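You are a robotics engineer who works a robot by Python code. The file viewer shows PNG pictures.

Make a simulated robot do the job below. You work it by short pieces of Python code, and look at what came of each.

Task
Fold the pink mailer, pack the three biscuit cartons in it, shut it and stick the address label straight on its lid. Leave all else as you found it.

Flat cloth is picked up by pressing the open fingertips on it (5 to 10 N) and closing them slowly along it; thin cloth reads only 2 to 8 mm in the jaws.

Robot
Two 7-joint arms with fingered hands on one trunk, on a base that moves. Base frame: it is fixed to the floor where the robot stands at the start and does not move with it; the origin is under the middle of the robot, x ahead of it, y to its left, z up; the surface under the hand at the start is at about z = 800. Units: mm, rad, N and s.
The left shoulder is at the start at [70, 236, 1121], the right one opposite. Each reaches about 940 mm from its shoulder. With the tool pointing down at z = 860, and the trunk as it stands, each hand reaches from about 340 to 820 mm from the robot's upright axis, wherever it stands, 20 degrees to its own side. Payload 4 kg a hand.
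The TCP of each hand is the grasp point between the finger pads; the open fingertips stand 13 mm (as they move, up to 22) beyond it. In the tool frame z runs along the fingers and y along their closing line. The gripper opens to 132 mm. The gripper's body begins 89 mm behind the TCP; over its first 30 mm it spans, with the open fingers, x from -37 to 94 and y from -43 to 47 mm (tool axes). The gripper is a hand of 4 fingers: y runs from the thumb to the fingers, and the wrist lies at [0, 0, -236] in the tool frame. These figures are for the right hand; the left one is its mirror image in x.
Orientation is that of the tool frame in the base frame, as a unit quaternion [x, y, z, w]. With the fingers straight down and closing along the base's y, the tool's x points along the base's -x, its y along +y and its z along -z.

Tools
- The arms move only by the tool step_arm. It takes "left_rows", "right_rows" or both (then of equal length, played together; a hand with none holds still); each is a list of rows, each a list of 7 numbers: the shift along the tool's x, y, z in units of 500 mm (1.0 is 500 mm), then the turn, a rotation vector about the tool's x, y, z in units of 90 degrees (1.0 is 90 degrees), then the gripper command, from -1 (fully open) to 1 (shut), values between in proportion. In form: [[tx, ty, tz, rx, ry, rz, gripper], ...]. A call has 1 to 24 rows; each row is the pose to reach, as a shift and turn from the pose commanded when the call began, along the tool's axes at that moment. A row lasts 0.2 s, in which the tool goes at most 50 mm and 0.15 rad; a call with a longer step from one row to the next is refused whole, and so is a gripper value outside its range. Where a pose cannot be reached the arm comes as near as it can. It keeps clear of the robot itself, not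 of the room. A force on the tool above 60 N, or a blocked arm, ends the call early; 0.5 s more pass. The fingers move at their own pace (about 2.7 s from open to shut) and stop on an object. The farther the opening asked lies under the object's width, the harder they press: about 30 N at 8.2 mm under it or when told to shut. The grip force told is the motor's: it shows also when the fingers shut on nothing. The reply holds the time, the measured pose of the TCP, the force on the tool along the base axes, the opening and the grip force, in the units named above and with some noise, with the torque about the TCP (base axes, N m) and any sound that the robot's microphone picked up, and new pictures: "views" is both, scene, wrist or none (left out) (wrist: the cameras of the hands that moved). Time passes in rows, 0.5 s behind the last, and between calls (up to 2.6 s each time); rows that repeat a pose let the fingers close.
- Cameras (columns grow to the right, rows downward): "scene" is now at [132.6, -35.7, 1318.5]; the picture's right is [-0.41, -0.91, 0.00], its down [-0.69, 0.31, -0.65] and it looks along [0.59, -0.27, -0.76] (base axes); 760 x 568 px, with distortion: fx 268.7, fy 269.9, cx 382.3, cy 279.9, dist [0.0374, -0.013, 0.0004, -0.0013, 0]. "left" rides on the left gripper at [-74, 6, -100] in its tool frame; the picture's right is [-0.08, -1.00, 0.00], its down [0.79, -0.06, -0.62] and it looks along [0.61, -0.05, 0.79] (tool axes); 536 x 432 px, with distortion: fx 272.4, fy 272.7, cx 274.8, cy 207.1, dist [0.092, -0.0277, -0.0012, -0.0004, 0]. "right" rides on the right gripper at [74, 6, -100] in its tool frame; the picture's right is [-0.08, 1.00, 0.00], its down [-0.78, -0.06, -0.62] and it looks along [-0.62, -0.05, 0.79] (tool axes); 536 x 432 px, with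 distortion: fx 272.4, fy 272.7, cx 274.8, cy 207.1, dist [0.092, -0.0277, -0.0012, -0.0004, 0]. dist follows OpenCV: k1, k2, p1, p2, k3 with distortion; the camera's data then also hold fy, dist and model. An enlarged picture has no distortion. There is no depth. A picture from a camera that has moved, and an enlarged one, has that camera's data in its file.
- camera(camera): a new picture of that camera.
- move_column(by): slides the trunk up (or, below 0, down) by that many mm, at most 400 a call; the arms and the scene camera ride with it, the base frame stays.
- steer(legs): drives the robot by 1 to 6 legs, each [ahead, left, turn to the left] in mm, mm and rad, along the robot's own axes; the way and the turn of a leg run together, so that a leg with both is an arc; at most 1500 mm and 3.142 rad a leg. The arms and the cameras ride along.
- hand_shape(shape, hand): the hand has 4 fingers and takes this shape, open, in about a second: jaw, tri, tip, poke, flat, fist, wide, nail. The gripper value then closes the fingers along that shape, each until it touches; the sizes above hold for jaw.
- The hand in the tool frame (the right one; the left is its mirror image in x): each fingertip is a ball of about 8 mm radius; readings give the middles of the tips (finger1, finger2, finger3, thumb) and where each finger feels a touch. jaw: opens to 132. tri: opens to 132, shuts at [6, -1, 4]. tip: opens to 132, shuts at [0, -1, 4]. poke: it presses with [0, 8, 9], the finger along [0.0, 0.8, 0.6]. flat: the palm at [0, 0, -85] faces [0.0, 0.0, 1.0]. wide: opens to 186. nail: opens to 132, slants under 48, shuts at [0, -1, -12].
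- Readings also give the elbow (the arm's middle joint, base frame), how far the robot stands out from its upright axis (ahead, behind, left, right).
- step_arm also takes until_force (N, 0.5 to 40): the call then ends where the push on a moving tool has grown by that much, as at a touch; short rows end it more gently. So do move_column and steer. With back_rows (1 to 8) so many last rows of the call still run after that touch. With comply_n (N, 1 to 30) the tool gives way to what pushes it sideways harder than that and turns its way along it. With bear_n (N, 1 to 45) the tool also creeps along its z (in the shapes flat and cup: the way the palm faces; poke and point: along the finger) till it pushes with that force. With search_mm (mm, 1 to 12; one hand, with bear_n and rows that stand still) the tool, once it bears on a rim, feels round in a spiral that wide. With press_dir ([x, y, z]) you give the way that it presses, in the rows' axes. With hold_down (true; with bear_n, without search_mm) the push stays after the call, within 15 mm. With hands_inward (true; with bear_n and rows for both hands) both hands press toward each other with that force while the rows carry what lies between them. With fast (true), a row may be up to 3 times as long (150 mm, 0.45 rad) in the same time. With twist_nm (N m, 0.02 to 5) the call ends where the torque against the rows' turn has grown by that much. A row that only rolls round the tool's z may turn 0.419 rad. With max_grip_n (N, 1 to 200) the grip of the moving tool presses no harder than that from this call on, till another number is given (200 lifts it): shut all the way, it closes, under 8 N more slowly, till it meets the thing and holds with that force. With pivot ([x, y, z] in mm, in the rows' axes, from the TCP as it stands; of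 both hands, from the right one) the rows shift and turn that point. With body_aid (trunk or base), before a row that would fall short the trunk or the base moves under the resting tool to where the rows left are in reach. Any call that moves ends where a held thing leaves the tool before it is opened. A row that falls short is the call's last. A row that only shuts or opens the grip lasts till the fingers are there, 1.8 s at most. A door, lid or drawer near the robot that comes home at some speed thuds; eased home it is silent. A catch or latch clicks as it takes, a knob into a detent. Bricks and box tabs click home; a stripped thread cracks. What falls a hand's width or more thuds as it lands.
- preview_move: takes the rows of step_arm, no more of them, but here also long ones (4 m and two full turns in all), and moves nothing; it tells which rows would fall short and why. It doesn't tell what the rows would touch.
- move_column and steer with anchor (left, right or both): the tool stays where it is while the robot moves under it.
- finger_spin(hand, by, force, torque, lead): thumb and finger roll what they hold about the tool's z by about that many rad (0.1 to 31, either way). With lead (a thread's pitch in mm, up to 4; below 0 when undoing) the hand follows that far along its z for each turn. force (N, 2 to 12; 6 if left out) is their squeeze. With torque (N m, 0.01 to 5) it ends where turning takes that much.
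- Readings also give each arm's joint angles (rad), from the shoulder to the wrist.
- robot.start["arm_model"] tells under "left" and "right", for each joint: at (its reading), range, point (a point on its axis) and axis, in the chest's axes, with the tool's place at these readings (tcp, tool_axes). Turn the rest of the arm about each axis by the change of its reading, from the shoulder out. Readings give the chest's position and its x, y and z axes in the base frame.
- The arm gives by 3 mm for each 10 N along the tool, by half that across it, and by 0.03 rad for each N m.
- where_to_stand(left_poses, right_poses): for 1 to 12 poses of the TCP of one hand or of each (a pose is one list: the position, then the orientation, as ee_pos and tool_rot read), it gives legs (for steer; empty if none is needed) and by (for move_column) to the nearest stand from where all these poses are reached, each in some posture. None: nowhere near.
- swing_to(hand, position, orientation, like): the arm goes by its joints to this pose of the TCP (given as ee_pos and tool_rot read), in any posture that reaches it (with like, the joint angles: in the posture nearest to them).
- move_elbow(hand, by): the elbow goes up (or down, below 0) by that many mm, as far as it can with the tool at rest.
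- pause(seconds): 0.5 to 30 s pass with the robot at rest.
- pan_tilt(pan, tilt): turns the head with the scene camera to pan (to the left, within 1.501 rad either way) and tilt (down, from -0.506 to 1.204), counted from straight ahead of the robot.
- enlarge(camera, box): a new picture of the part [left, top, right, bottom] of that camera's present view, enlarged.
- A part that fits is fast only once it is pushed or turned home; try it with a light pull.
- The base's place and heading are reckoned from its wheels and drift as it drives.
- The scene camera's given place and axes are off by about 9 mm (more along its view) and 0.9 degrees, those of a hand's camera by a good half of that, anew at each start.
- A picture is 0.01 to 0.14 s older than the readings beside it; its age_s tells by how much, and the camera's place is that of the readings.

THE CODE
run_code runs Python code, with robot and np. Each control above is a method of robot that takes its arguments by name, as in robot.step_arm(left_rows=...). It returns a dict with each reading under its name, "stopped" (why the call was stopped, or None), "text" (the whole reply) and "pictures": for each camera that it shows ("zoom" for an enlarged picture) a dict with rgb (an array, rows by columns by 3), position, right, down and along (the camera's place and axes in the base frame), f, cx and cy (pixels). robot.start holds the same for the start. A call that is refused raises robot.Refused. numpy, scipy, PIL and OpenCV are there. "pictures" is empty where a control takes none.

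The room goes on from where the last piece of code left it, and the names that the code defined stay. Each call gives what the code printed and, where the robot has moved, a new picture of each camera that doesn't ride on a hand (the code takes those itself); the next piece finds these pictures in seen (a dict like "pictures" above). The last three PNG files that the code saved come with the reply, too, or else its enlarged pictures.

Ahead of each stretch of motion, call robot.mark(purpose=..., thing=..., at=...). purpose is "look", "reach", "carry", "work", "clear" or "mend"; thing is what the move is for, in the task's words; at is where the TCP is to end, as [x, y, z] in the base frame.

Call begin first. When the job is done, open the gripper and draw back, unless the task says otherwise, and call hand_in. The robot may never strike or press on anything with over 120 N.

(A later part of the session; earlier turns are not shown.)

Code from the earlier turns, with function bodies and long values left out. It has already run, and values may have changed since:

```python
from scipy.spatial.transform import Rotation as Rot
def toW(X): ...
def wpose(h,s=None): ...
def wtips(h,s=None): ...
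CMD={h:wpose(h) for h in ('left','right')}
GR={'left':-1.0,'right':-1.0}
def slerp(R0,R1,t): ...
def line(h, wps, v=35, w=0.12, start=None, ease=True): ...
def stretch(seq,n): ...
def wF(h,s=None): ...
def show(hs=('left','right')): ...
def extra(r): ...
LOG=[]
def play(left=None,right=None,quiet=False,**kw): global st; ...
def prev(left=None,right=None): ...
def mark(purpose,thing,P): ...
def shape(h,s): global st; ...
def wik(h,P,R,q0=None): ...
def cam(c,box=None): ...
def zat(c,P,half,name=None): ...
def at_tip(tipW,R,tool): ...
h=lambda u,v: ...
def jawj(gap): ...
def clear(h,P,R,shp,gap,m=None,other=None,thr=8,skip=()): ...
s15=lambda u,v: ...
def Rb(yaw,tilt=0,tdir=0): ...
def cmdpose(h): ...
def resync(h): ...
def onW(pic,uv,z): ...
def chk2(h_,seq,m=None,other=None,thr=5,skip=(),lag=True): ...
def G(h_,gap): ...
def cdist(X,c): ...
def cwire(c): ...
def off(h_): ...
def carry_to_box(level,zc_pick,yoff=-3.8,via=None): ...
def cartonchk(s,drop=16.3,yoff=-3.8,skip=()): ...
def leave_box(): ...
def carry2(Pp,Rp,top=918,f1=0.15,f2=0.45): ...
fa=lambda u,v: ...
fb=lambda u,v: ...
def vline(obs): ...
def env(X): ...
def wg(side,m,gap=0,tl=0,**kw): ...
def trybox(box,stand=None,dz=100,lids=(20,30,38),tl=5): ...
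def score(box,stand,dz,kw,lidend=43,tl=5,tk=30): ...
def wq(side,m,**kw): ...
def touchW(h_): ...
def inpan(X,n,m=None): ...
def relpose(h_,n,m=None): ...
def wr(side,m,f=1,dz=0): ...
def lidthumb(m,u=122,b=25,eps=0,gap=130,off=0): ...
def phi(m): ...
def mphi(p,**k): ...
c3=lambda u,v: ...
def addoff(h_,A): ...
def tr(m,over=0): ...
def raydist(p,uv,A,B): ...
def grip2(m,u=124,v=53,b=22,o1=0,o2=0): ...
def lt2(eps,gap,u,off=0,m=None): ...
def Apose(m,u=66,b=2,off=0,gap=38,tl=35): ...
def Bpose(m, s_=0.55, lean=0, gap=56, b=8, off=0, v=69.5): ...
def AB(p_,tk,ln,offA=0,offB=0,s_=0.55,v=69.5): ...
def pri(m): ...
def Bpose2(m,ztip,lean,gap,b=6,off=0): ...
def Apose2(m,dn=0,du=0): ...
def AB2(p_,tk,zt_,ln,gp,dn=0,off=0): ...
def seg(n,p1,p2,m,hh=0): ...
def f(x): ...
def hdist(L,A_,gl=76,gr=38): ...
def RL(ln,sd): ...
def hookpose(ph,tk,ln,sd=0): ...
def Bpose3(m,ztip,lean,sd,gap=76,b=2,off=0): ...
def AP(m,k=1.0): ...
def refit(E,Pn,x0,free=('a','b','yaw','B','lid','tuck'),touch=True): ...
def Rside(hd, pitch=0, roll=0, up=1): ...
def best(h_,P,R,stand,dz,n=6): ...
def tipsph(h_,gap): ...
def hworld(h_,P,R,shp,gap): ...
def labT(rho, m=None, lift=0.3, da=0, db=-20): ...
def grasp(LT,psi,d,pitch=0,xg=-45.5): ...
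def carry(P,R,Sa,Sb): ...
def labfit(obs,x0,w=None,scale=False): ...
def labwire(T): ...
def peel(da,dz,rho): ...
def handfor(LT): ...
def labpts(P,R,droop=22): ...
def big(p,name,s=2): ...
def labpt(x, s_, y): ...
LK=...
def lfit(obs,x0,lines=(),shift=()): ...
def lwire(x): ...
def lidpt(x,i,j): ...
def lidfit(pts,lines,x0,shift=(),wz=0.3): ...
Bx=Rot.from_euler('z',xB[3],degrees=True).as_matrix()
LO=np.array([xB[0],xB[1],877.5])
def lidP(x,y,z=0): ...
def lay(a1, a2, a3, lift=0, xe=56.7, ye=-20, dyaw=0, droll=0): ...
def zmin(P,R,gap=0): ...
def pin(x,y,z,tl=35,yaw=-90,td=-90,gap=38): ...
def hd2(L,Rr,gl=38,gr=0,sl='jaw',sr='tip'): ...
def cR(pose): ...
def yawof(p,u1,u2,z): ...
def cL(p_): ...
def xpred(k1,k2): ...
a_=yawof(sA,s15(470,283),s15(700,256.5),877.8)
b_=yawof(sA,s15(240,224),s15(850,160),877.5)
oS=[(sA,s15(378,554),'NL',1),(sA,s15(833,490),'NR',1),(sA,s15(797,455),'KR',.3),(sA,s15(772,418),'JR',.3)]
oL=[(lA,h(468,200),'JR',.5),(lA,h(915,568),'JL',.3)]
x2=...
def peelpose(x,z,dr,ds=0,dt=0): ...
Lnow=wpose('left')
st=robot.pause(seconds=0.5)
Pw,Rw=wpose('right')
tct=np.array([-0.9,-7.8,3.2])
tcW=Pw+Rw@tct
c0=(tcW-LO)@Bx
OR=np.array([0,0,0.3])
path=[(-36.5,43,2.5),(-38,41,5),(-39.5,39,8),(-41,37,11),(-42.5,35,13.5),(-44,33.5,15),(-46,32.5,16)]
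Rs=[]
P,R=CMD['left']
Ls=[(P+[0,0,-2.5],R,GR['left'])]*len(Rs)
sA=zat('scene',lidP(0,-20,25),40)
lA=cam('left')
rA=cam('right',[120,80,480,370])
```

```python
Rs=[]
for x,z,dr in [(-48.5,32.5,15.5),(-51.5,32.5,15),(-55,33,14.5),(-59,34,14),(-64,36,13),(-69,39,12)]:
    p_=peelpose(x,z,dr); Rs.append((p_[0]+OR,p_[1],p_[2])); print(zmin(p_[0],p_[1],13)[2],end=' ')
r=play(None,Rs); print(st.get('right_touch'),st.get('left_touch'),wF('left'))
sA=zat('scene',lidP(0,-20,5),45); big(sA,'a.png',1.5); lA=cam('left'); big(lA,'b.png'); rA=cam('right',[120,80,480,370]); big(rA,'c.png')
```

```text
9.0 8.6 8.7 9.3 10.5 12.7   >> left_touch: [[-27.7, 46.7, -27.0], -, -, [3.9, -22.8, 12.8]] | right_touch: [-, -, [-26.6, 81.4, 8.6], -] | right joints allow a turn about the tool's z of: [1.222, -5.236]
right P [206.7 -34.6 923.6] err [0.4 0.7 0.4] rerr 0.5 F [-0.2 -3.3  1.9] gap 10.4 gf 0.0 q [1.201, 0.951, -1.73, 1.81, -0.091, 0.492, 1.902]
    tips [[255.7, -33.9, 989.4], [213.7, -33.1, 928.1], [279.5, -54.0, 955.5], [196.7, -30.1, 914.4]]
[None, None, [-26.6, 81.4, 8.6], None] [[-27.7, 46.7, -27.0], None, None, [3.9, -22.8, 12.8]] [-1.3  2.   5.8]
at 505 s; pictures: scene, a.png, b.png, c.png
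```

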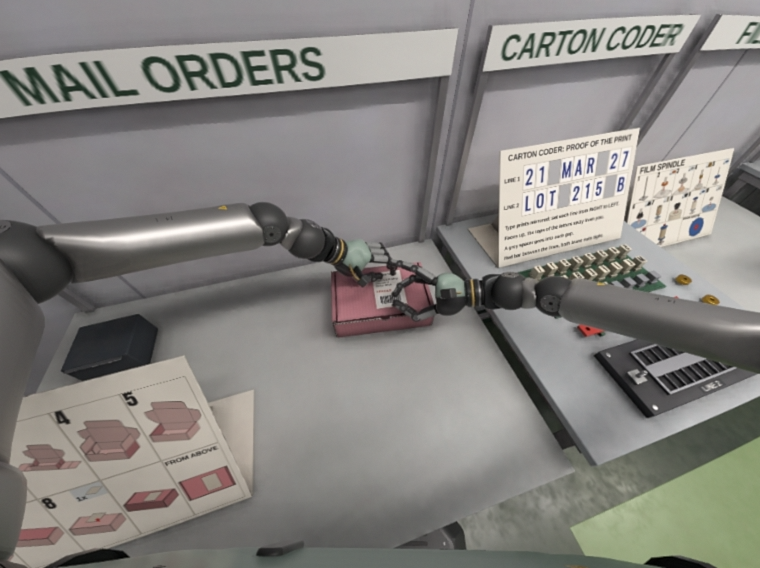

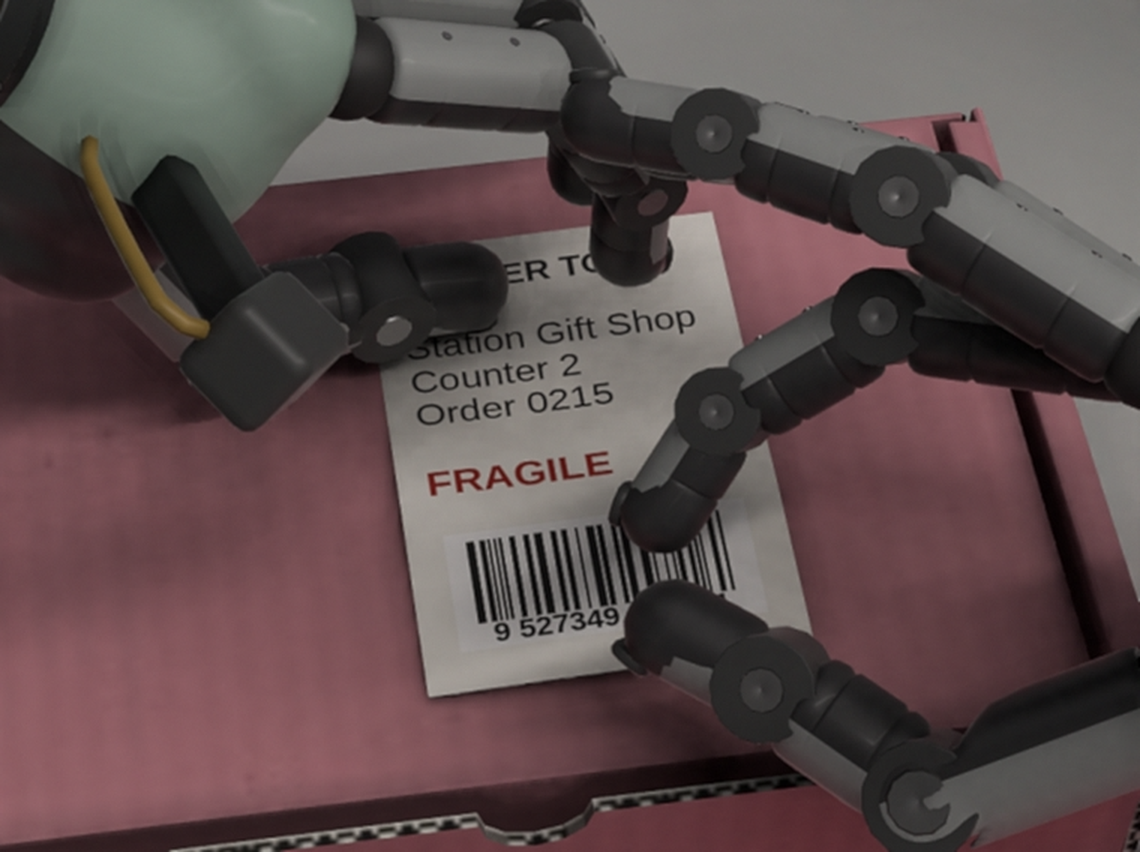

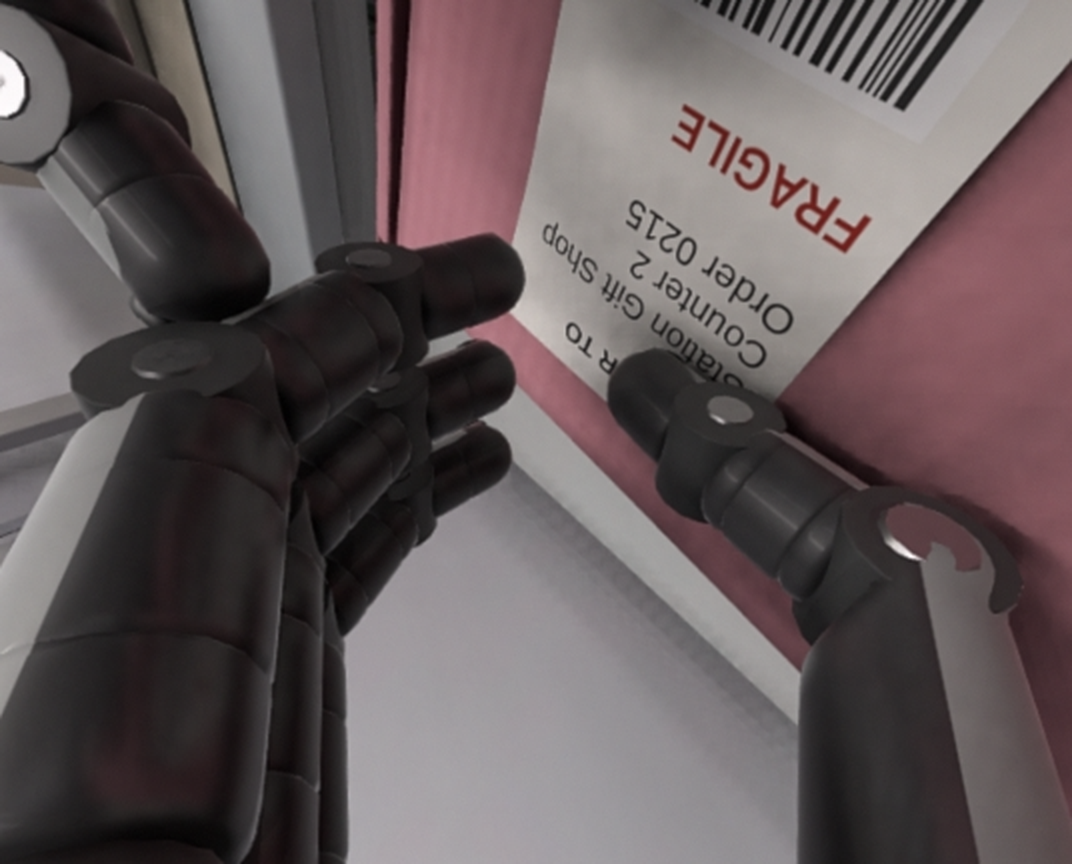

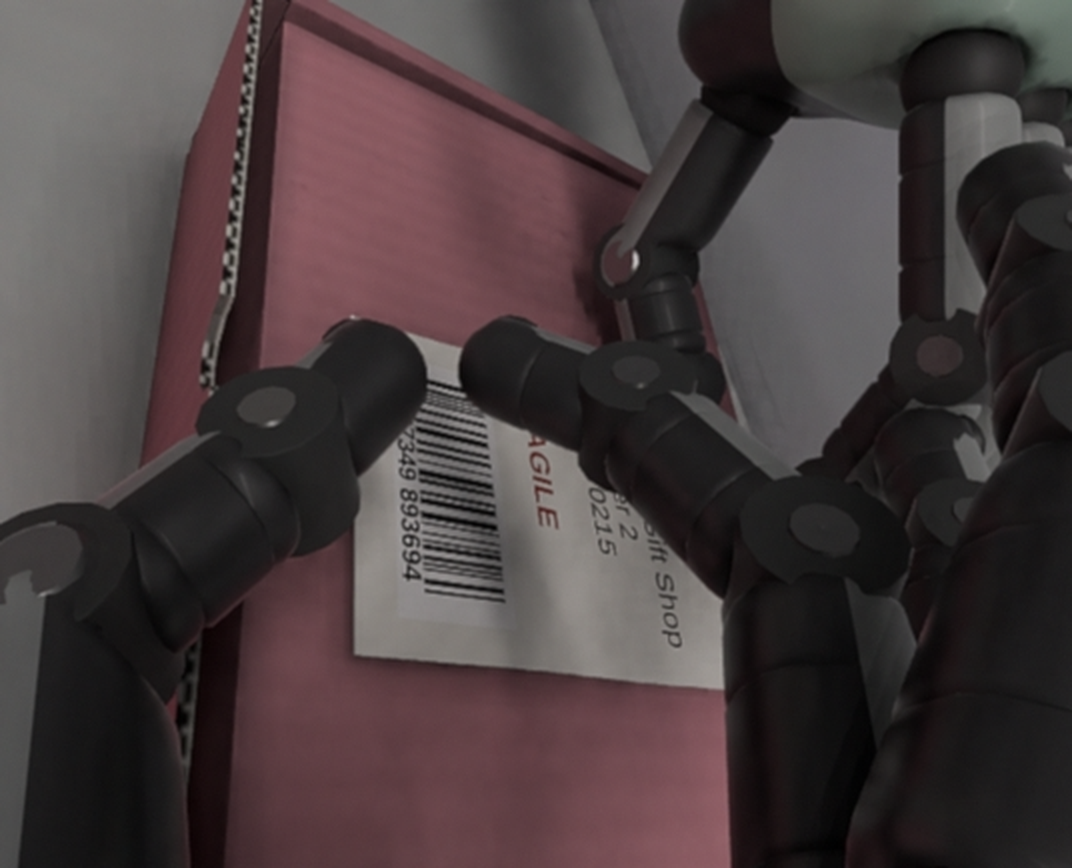

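```python
for nm,uv in (('FR',(712,212)),('NL',(428,696)),('far edge',(480,237)),('near edge',(610,672)),('left edge',(381,365)),('right edge',(808,620))): print(nm,((onW(sA,s15(*uv),878)-LO)@Bx).round(1))
Rwp=Rb(180,8,0); GWI=60
def wipe(x,z,y=-21): return at_tip(lidP(x,y,z+8.5),Rwp,[0,*jawj(GWI)[0]]),Rwp,G('right',GWI)
P,R=CMD['right']; g=GR['right']
Hv=wipe(35,85,-45)
Rs=line('right',[(P+Bx@[-8,-28,8],R,g),(P+Bx@[-5,-60,50],slerp(R,Rwp,0.15),g),(lidP(15,-90,115),slerp(R,Rwp,0.6),g),(Hv[0],Rwp,g)],v=24,w=0.12); print(len(Rs))
Lh=cL(pin(25,88,8,45,-85,-85,20)); Lp=cL(pin(25,88,-3.5,45,-85,-85,20))
Ls=[(CMD['left'][0],CMD['left'][1],GR['left'])]*3+line('left',[(CMD['left'][0]+[0,4,16],None),(Lh[0]+[0,-10,10],Lh[1]),Lh],v=16)
Ls+=line('left',[Lp],v=3,start=Ls[-1]); Ls+=[Ls[-1]]*(len(Rs)-len(Ls)); print(len(Ls))
q=np.array(st['right_joint angles'])
for i,(a_,b_) in enumerate(zip(Ls,Rs)):
    q,e,mg,el=wik('right',b_[0],b_[1],q); print(i,hd2(a_,b_,20,13),clear('right',b_[0],b_[1],'tip',13,thr=15),'mg %.2f'%mg)
print('open',hd2(Lp,Hv,20,132,sr='jaw'),clear('right',Hv[0],Rwp,'jaw',132,thr=40))
for x in (50,0,-48): print(x,hd2(Lp,wipe(x,0),20,60,sr='jaw'),clear('right',*wipe(x,0)[:2],'jaw',60,thr=12),wik('right',*wipe(x,0)[:2],q)[:3])
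prev(Ls,Rs)
```

```text
FR [ 58.1 -60.    0.5]
NL [-57.6  16.6   0.5]
far edge [58.1 -9.4  0.5]
near edge [-57.1 -18.9   0.5]
left edge [25.7 15.9  0.5]
right edge [-50.5 -59.3   0.5]
31
31
0 (27.0, 'f1', 'idletip') {} mg 0.74
1 (41.4, 'f1', 'idletip') {} mg 0.74
2 (45.8, 'f1', 'idletip') {} mg 0.76
3 (48.5, 'f1', 'idletip') {} mg 0.79
4 (56.1, 'f1', 'idletip') {} mg 0.76
5 (72.5, 'f1', 'idletip') {} mg 0.74
6 (89.7, 'f1', 'idletip') {} mg 0.71
7 (97.6, 'f1', 'idletip') {} mg 0.67
8 (105.0, 'f1', 'idletip') {} mg 0.64
9 (111.2, 'f1', 'idletip') {} mg 0.62
10 (116.6, 'f1', 'idletip') {} mg 0.59
11 (122.4, 'f1', 'idletip') {} mg 0.56
12 (120.0, 'f1', 'idletip') {} mg 0.55
13 (118.2, 'f1', 'idletip') {} mg 0.53
14 (117.1, 'f1', 'idletip') {} mg 0.46
15 (116.1, 'f1', 'idletip') {} mg 0.39
16 (115.1, 'f1', 'idletip') {} mg 0.32
17 (112.9, 'f1', 'idletip') {} mg 0.26
18 (109.4, 'f1', 'idletip') {} mg 0.22
19 (103.5, 'f1', 'idletip') {} mg 0.20
20 (98.2, 'f1', 'idletip') {} mg 0.19
21 (93.6, 'f1', 'idletip') {} mg 0.20
22 (89.7, 'f1', 'idletip') {} mg 0.21
23 (86.6, 'f1', 'idletip') {} mg 0.24
24 (84.1, 'f1', 'idletip') {} mg 0.26
25 (82.4, 'f1', 'idletip') {} mg 0.29
26 (81.2, 'f1', 'idletip') {} mg 0.32
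27 (80.4, 'f1', 'idletip') {} mg 0.34
28 (79.8, 'f1', 'idletip') {} mg 0.34
29 (79.0, 'f1', 'idletip') {} mg 0.33
30 (78.5, 'f1', 'idletip') {} mg 0.33
open (68.7, 'f0', 'ftip') {}
50 (37.5, 'f0', 'f1') {'lid:f0': 7.5, 'lid:ftip': -0.6} (array([ 1.7, -0.1, -2.1,  0.9, -1.2,  0.3, -0.7]), np.float64(0.008080750172455822), np.float64(0.3154313252304546))
0 (40.3, 'f0', 'f1') {'B:thtip': 10.9, 'lid:f0': 7.5, 'lid:ftip': -0.6, 'lid:thtip': 10.9} (array([ 1.8,  0. , -2.1,  1.3, -1.1,  0.2, -0.5]), np.float64(0.002982515786891447), np.float64(0.3464784398913672))
-48 (55.2, 'f1', 'palm') {'lid:f0': 7.5, 'lid:ftip': -0.6, 'lid:thtip': 10.9} (array([ 1.9,  0.1, -2. ,  1.5, -1.1,  0.2, -0.3]), np.float64(0.0015371766411574818), np.float64(0.36795264532091787))
every row is in reach
left fingertips at the last pose, as now bent (base frame): [[671.0, -464.0, 908.0], [692.0, -474.0, 909.0], [713.0, -483.0, 909.0], [703.0, -449.0, 884.0]]
right fingertips at the last pose, as now bent (base frame): [[603.0, -572.0, 967.0], [675.0, -585.0, 977.0], [627.0, -532.0, 967.0], [695.0, -596.0, 980.0]]
at 505 s; pictures: scene
```

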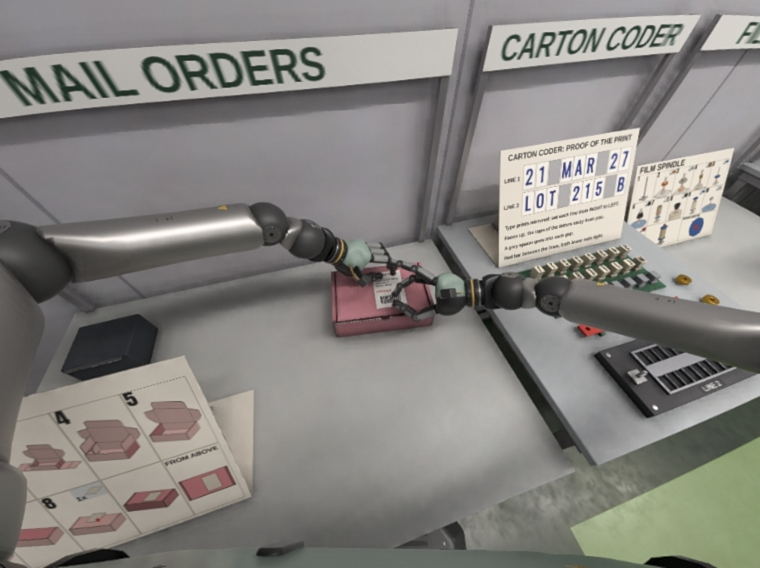

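```python
Rs=[(a_,b_,(g if i<8 else G('right',60))) for i,(a_,b_,_) in enumerate(Rs)]
mark('reach','address label',wipe(50,0)[0])
r=play(Ls,Rs); print(st.get('left_touch'),st.get('right_touch'),((wtips('left')[3]-LO)@Bx).round(1))
shape('right','jaw'); print(st['right_fingertips'],wF('left'))
sA=zat('scene',lidP(0,-10,5),60); big(sA,'a.png',1.5); lA=cam('left'); big(lA,'b.png'); rA=cam('right'); big(rA,'c.png')
```

```text
>> left_touch: [-, -, -, [5.1, -22.2, 14.3]] | left joints allow a turn about the tool's z of: [4.363, -1.92] | right joints allow a turn about the tool's z of: [2.967, -4.014]
  >> left_touch: [-, -, -, [5.6, -23.2, 13.8]] | left joints allow a turn about the tool's z of: [4.363, -1.92] | right joints allow a turn about the tool's z of: [3.665, -2.793]
left P [308.7  59.7 902.3] err [-0.   1.1  2.8] rerr 0.4 F [-2.  -0.3  6.9] gap 18.9 gf 0.1 q [1.557, 0.86, -1.855, 1.71, -0.559, 0.298, 1.18]
    tips [[285.8, 44.3, 911.4], [308.0, 44.6, 911.4], [330.8, 42.5, 911.0], [309.4, 69.9, 886.2]]
right P [337.6 -67.3 979. ] err [-1.7  1.  -1.8] rerr 0.1 F [ 0.3 -0.2  0.4] gap 59.1 gf 0.1 q [2.033, 0.002, -2.244, 1.213, -1.005, 0.532, -0.463]
    tips [[231.8, -76.1, 976.1], [300.7, -62.1, 968.7], [242.4, -31.0, 974.2], [376.2, -72.7, 981.7]]
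[None, None, None, [5.6, -23.2, 13.8]] None [23.6 87.8  8.7]
  >> left_touch: [-, -, -, [3.9, -22.8, 13.0]]
[[23.5, 75.2, 4.9], [-0.4, 73.0, 6.1], [-23.2, 75.0, 4.9], [0.5, -71.1, 4.7]] [-0.9 -1.1  5. ]
at 513 s; pictures: scene, a.png, b.png, c.png
```

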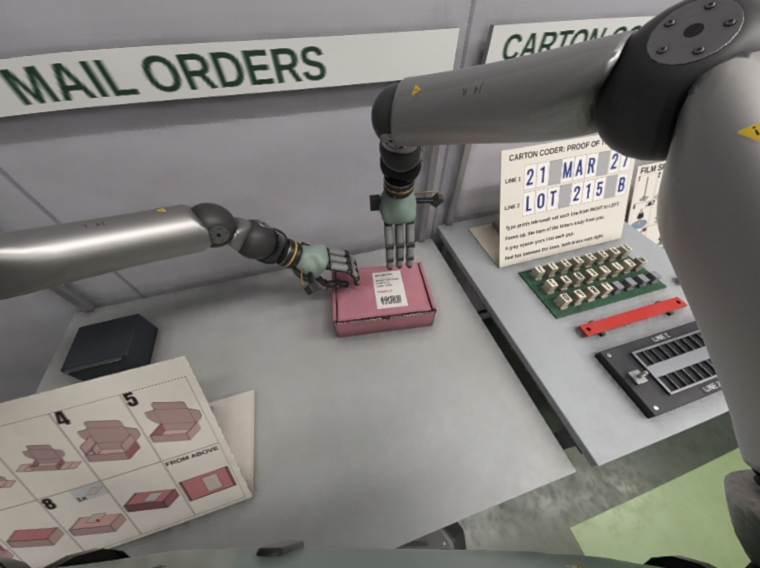

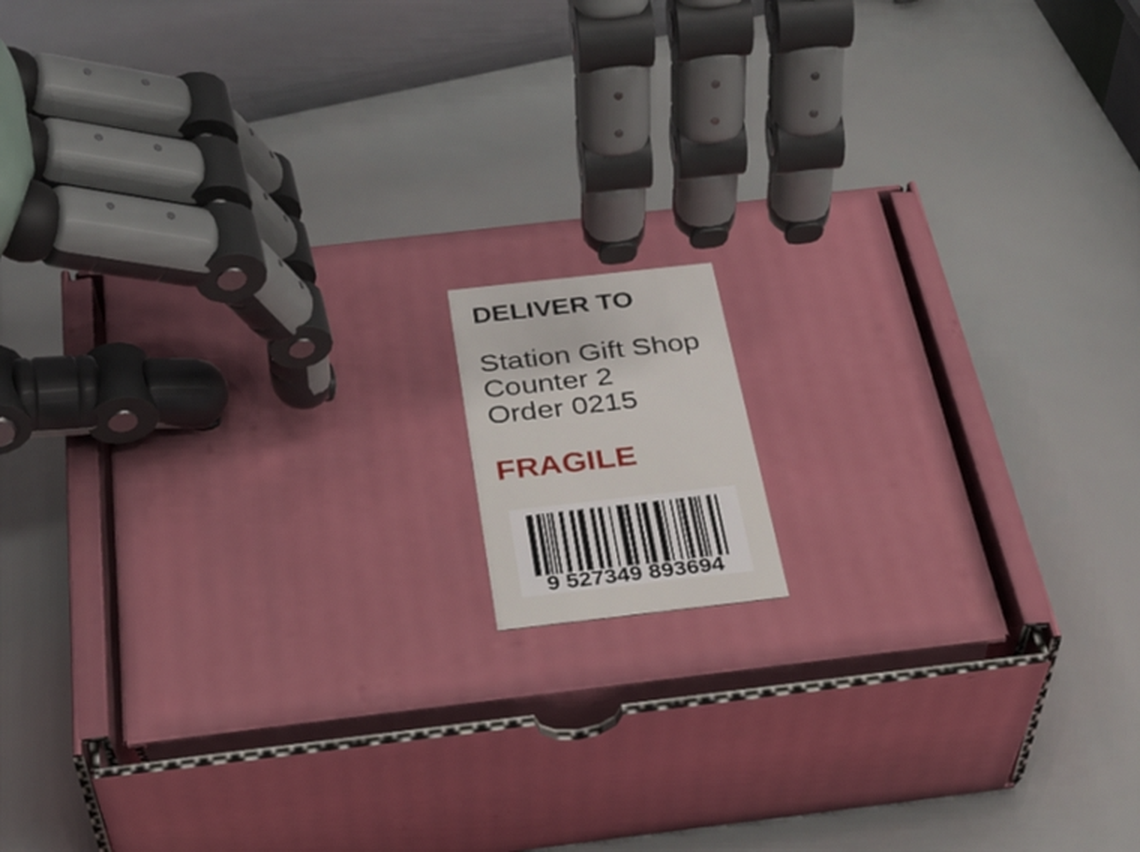

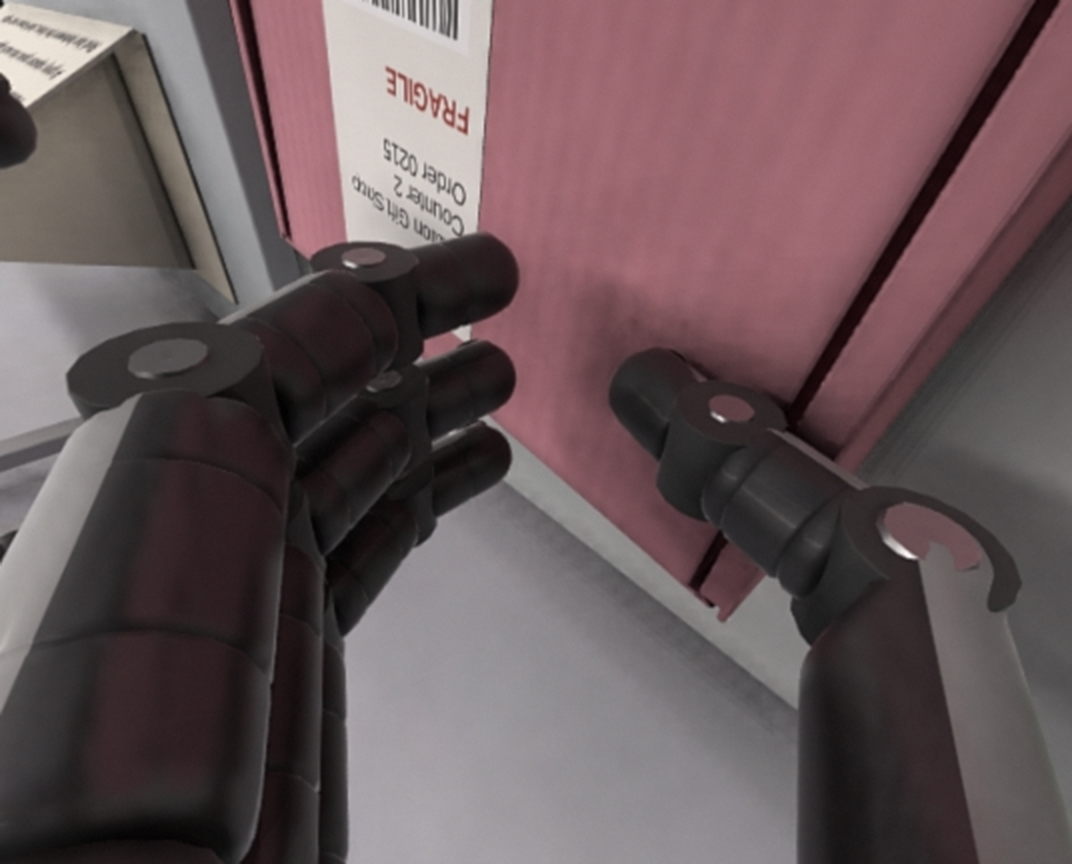

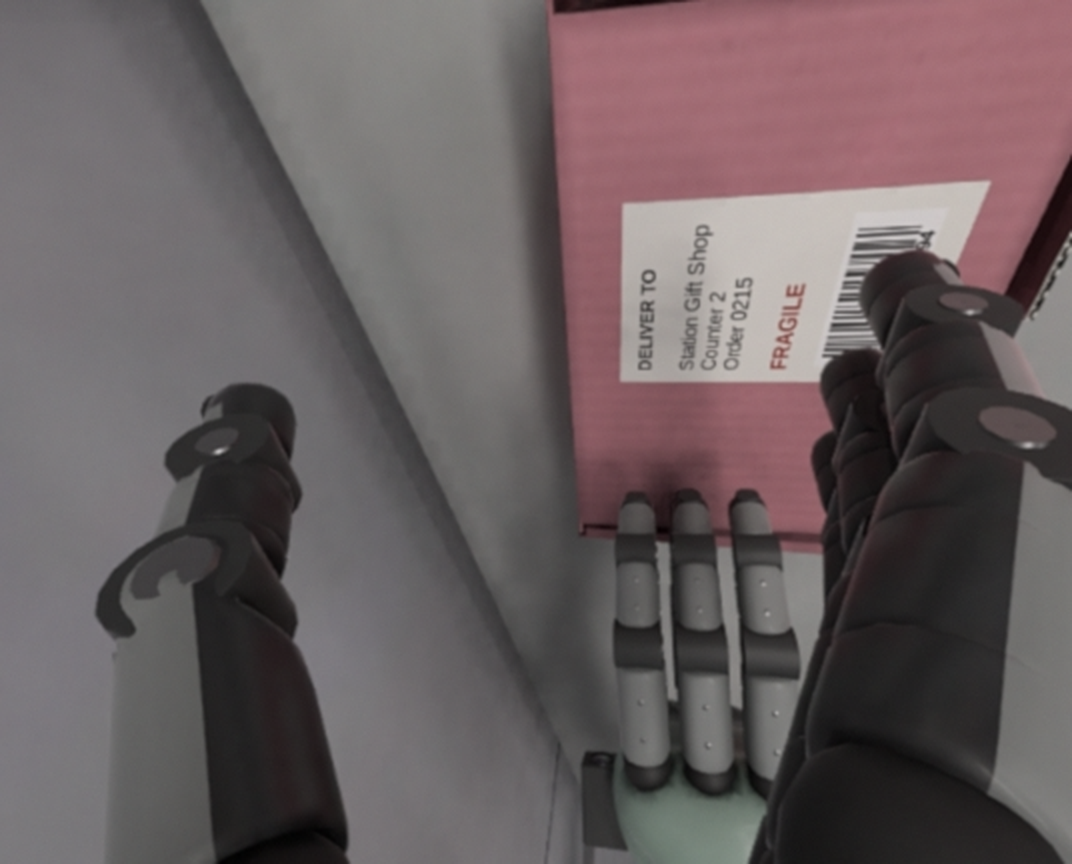

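```python
OR=np.array([1.0,-1.0,0.5]); dRr=np.eye(3); g=G('right',GWI)
Rs=line('right',[cR(wipe(46,30,-25)),cR(wipe(49,5))],v=11); Rs=[(a_,b_,g) for a_,b_,_ in Rs]; print(len(Rs)); chk2('right',Rs,thr=3,other=('left',*wpose('left'),'jaw',20))
P,R=CMD['left']; Ls=[(P+[0,0,-1.5],R,GR['left'])]*len(Rs)
r=play(Ls,Rs); print(((wtips('right')-LO)@Bx).round(1))
mark('work','address label',wipe(-50,0)[0])
P,R=CMD['right']
r=play(None,[(P+[0,0,-3],R,g),(P+[0,0,-5.5],R,g),(P+[0,0,-7.5],R,g),(P+[0,0,-7.5],R,g)]); print(((wtips('right')-LO)@Bx).round(1),st.get('right_touch'))
sA=zat('scene',lidP(0,-10,5),60); big(sA,'a.png',1.5)
```

```text
10
  >> left_touch: [-, -, -, [2.1, -23.7, 11.9]] | left joints allow a turn about the tool's z of: [4.363, -1.92] | right joints allow a turn about the tool's z of: [3.84, -2.793]
left P [308.9  58.  901.4] err [ 0.2 -0.6  3.4] rerr 0.3 F [-1.1  1.2  8.2] gap 20.4 gf 0.1 q [1.557, 0.857, -1.855, 1.709, -0.56, 0.297, 1.18]
    tips [[286.0, 42.4, 910.4], [308.3, 42.8, 910.4], [331.1, 40.8, 910.1], [309.8, 69.0, 885.9]]
right P [357.6 -47.2 902.1] err [0.2 0.2 0.8] rerr 0.1 F [-0.4 -0.5 -1.6] gap 60.5 gf 0.0 q [1.845, -0.089, -2.248, 1.037, -0.99, 0.456, -0.501]
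    tips [[318.1, -64.6, 891.3], [320.9, -41.9, 891.5], [324.8, -20.4, 891.6], [397.0, -52.3, 903.2]]
[[ 50.5 -44.2  13.8]
 [ 50.2 -21.3  14. ]
 [ 51.2   0.5  14.1]
 [127.  -21.4  25.7]]
  >> left_touch: [-, -, -, [2.4, -23.1, 12.2]] | right_touch: [[24.2, 38.4, 13.9], [0.9, 37.5, 14.6], [-22.9, 37.9, 14.1], -] | right joints allow a turn about the tool's z of: [3.84, -2.793]
right P [357.3 -47.  897.9] err [-0.1  0.4  4.1] rerr 0.3 F [-0.8  0.2  6.3] gap 60.5 gf 0.0 q [1.834, -0.093, -2.251, 1.028, -0.986, 0.456, -0.503]
    tips [[317.8, -64.4, 887.2], [320.6, -41.7, 887.4], [324.5, -20.2, 887.6], [396.7, -52.1, 898.8]]
[[ 50.2 -44.    9.7]
 [ 49.9 -21.1   9.9]
 [ 50.8   0.7  10.1]
 [126.7 -21.2  21.3]] [[24.2, 38.4, 13.9], [0.9, 37.5, 14.6], [-22.9, 37.9, 14.1], None]
at 517 s; pictures: scene, a.png
```

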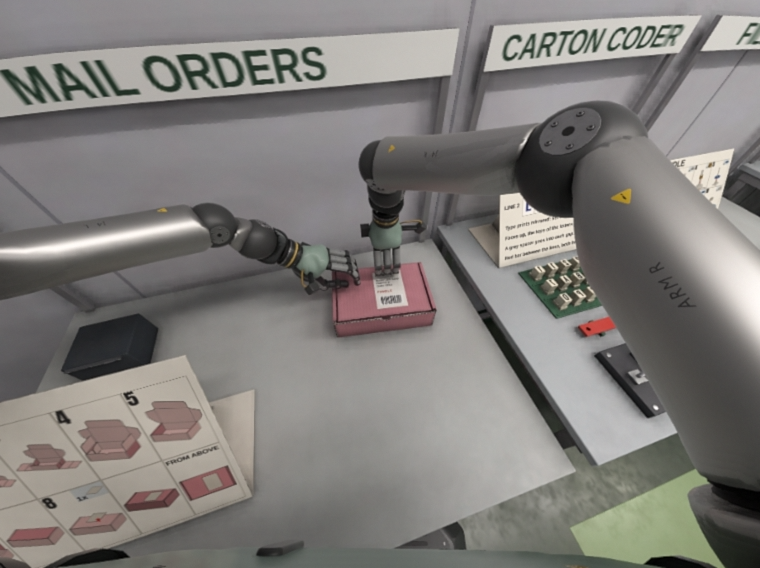

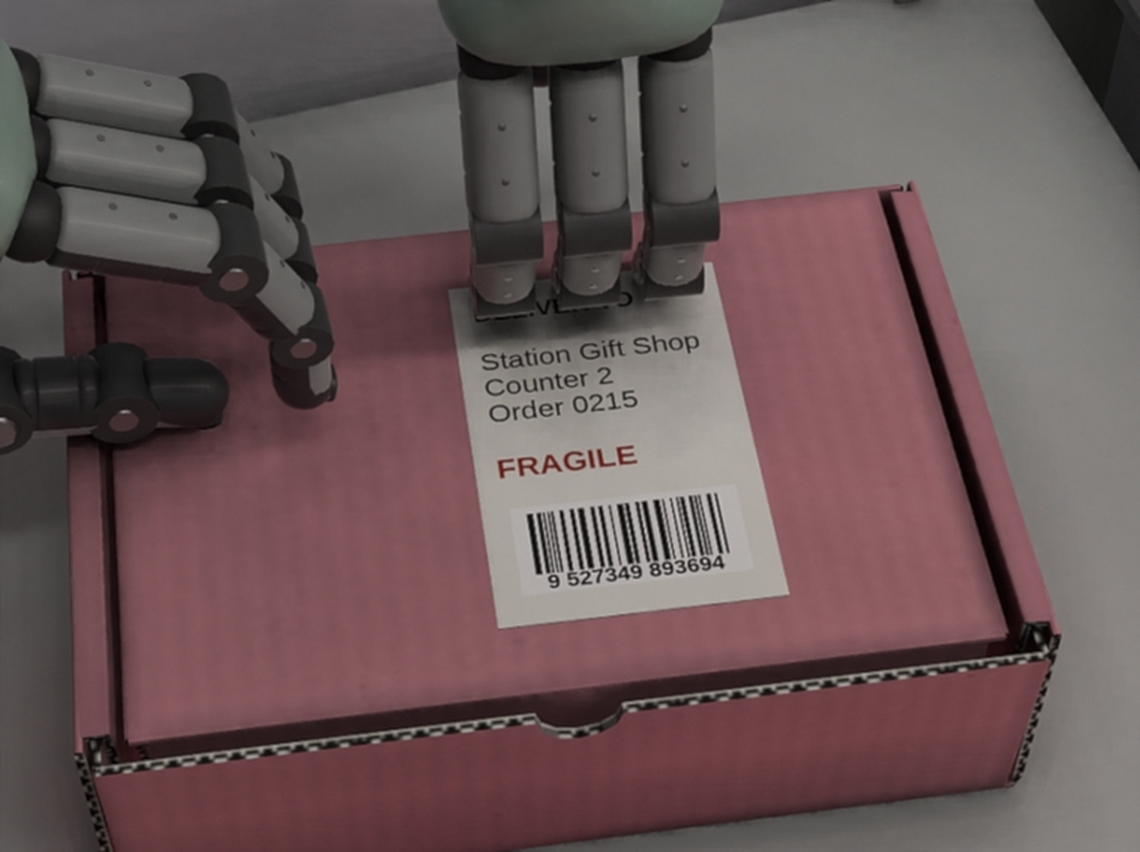

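```python
P,R=CMD['right']
Rs=line('right',[(P+Bx@[-99,0,-1.0],R,g)],v=5.5); Rs=[(P,R,g)]+Rs+[Rs[-1]]; print(len(Rs))
r=play(None,Rs,bear_n=10); print(((wtips('right')-LO)@Bx).round(1),st.get('right_touch'),wF('left'))
sA=zat('scene',lidP(0,-10,5),60); big(sA,'a.png',1.5); rA=cam('right'); big(rA,'c.png'); lA=cam('left'); big(lA,'b.png')
```

```text
24
  >> left_touch: [-, -, -, [1.1, -24.1, 10.2]] | right_touch: [[23.7, 38.9, 14.3], [0.7, 39.2, 15.0], [-22.8, 39.8, 14.7], -] | right joints allow a turn about the tool's z of: [3.491, -2.967]
right P [262.  -33.2 894.6] err [1.7 0.9 5.5] rerr 0.2 F [ 4.1 -1.2 11.5] gap 60.8 gf 0.0 q [1.902, 0.108, -2.122, 1.543, -1.023, 0.209, -0.279]
    tips [[222.5, -50.6, 884.0], [225.3, -27.9, 884.1], [227.7, -5.2, 884.5], [301.4, -38.3, 895.5]]
[[-46.1 -43.3   6.5]
 [-46.4 -20.4   6.6]
 [-47.1   2.4   7. ]
 [ 30.4 -20.5  18. ]] [[23.7, 38.9, 14.3], [0.7, 39.2, 15.0], [-22.8, 39.8, 14.7], None] [-0.9  0.8  6.6]
at 522 s; pictures: scene, a.png, c.png, b.png
```

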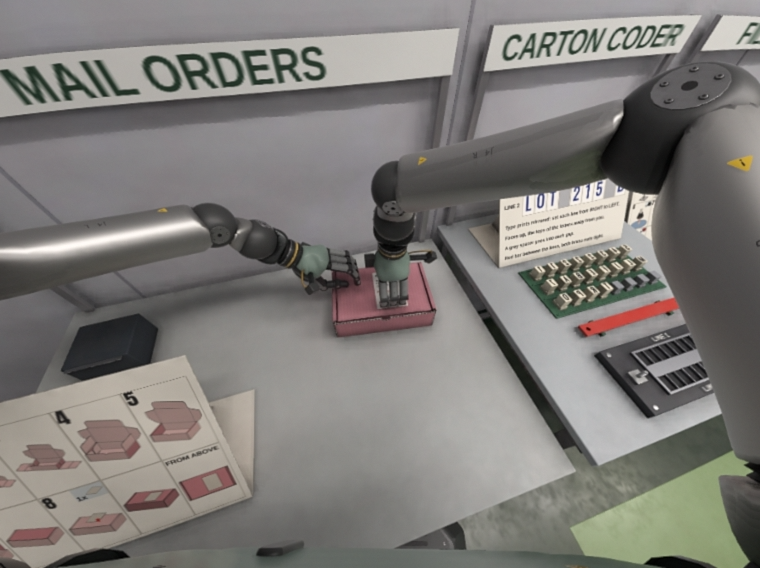

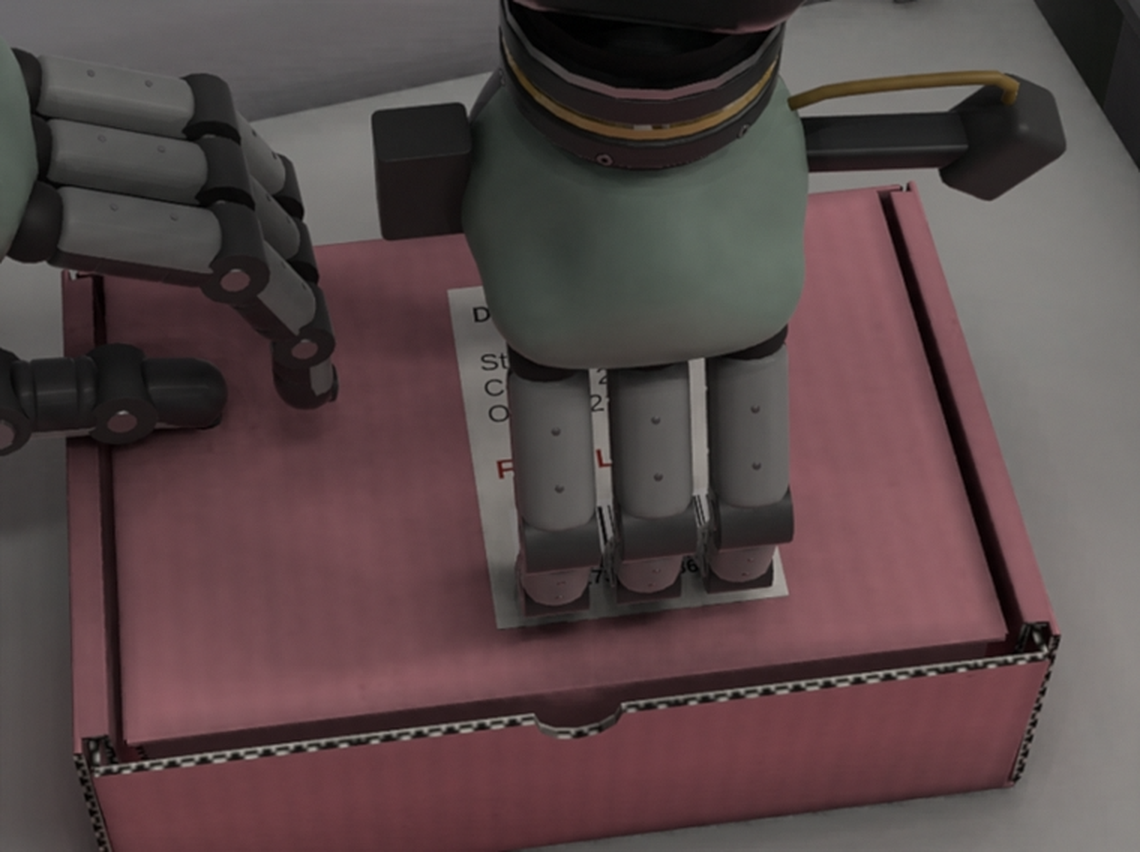

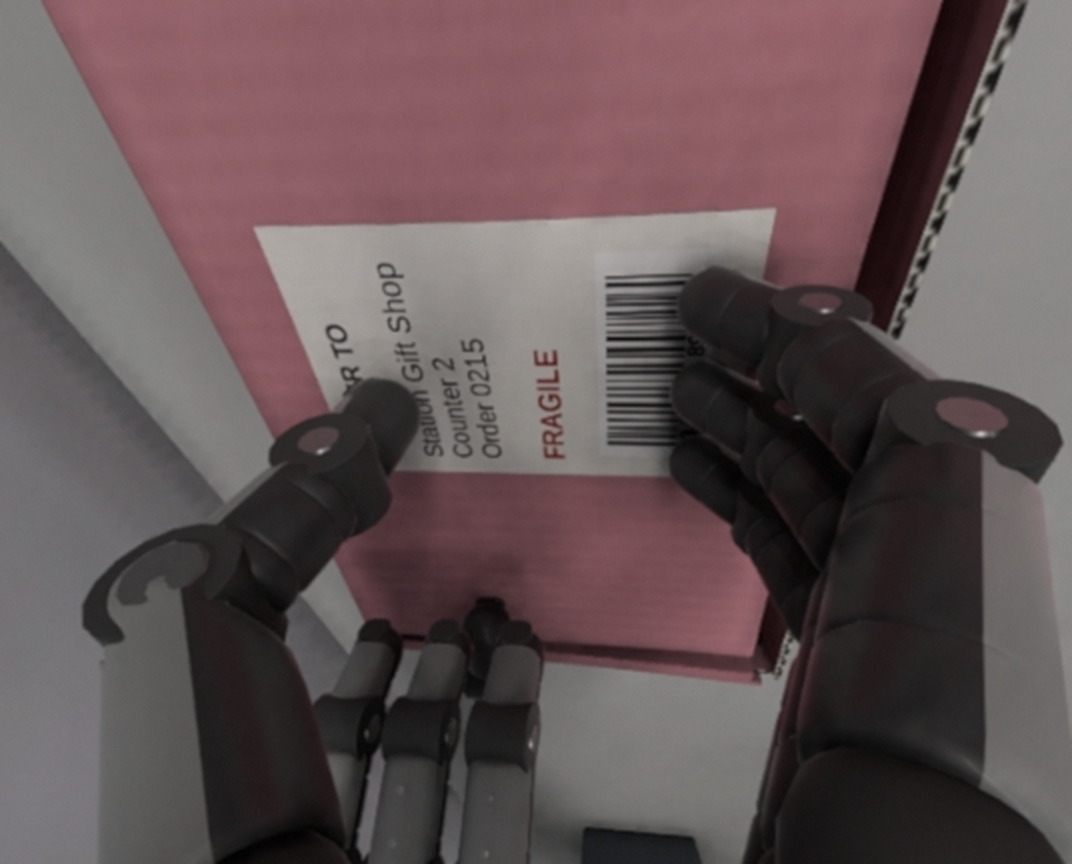

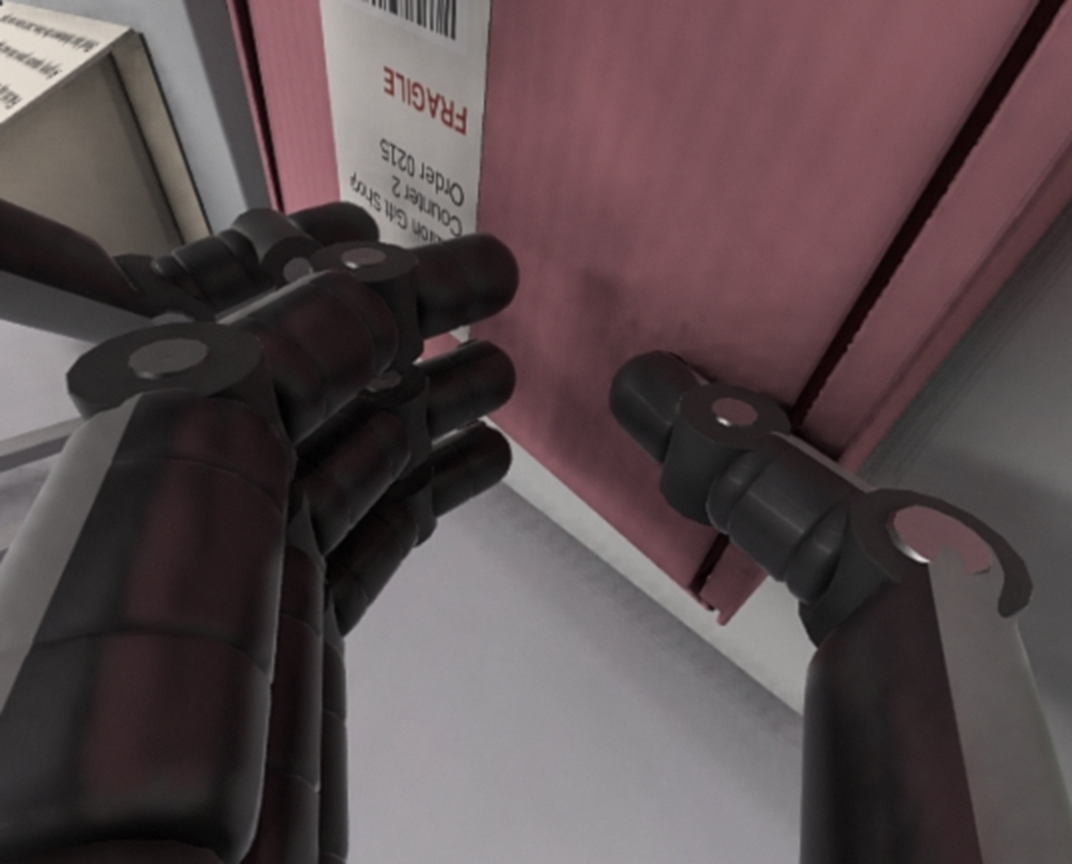

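```python
P,R=CMD['right']; Rs=line('right',[(P+[0,0,35],R,g),(P+[-25,-35,110],R,-1),(np.array([170,-130,1060.]),R,-1)],v=22)
P,R=CMD['left']; gl=GR['left']; Ls=line('left',[(P+[0,0,35],R,gl),(P+[-20,35,120],R,G('left',110)),(np.array([235,170,1075.]),slerp(R,Rb(-90,25,-90),0.8),-1)],v=22)
n=max(len(Ls),len(Rs),17); Ls=stretch(Ls,n); Rs=stretch(Rs,n)
chk2('left',Ls[3:],thr=12); chk2('right',Rs[3:],thr=12); print(min(hd2(a_,b_,min(186,20+9.5*max(0,i-3)),min(132,60+9.5*max(0,i-3)),sr='jaw')[0] for i,(a_,b_) in enumerate(zip(Ls,Rs))))
prev(Ls,Rs)
```

```text
53.8
every row is in reach
left fingertips at the last pose, as now bent (base frame): [[641.0, -334.0, 1079.0], [661.0, -345.0, 1079.0], [681.0, -355.0, 1079.0], [677.0, -315.0, 1063.0]]
right fingertips at the last pose, as now bent (base frame): [[458.0, -588.0, 1050.0], [469.0, -568.0, 1050.0], [480.0, -548.0, 1049.0], [537.0, -605.0, 1061.0]]
at 522 s; pictures: scene
```

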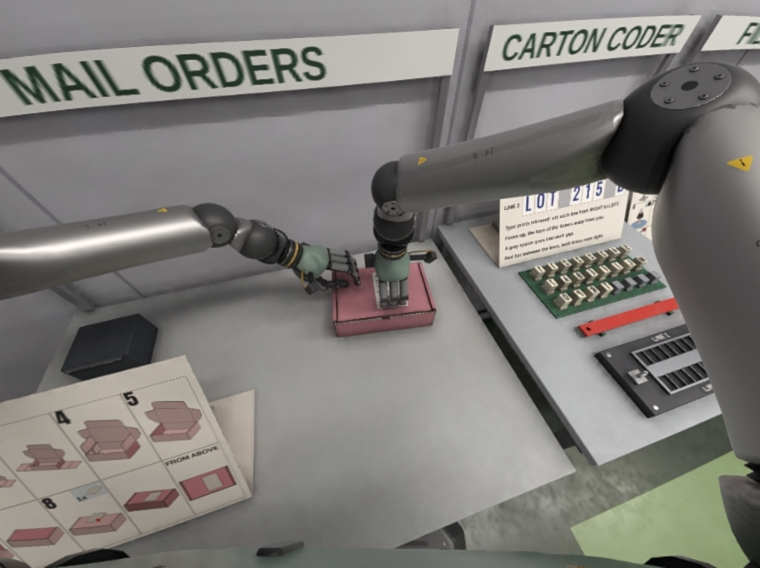

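```python
mark('clear','pink mailer',Rs[-1][0])
r=play(Ls,Rs); print(toW(st['left_elbow']),toW(st['right_elbow']))
sA=zat('scene',lidP(-5,0,-12),68); big(sA,'a.png',1.5); rA=zat('right',lidP(0,0,-20),170); big(rA,'c.png'); lA=zat('left',lidP(0,0,-10),200); big(lA,'b.png')
```

```text
>> left_mean force: [-0.16, 0.14, -0.01] | right_mean force: [0.16, -0.06, 0.01] | left joints allow a turn about the tool's z of: [4.363, -1.745] | right joints allow a turn about the tool's z of: [3.316, -2.793]
left P [ 234.7  170.9 1073.7] err [-0.3  0.9 -1.3] rerr 0.1 F [ 0.2 -0.2 -0.3] gap 178.6 gf 0.0 q [2.023, 1.063, -1.726, 2.04, -1.175, 0.476, 1.311]
    tips [[201.5, 92.3, 1130.3], [224.5, 91.1, 1129.6], [247.8, 88.0, 1131.1], [245.8, 262.5, 1037.1]]
right P [ 168.2 -128.3 1058.1] err [-1.8  1.7 -1.9] rerr 0.1 F [-1.1  0.4 -0.2] gap 131.3 gf 0.1 q [2.264, 0.513, -2.012, 1.96, -1.222, 0.384, -0.309]
    tips [[93.1, -140.7, 1042.5], [96.4, -118.2, 1042.8], [100.4, -96.1, 1041.8], [242.1, -138.5, 1065.4]]
[ 100.2  570.8 1306.3] [ -87.3 -319.2 1417.9]
at 527 s; pictures: scene, a.png, c.png, b.png
```

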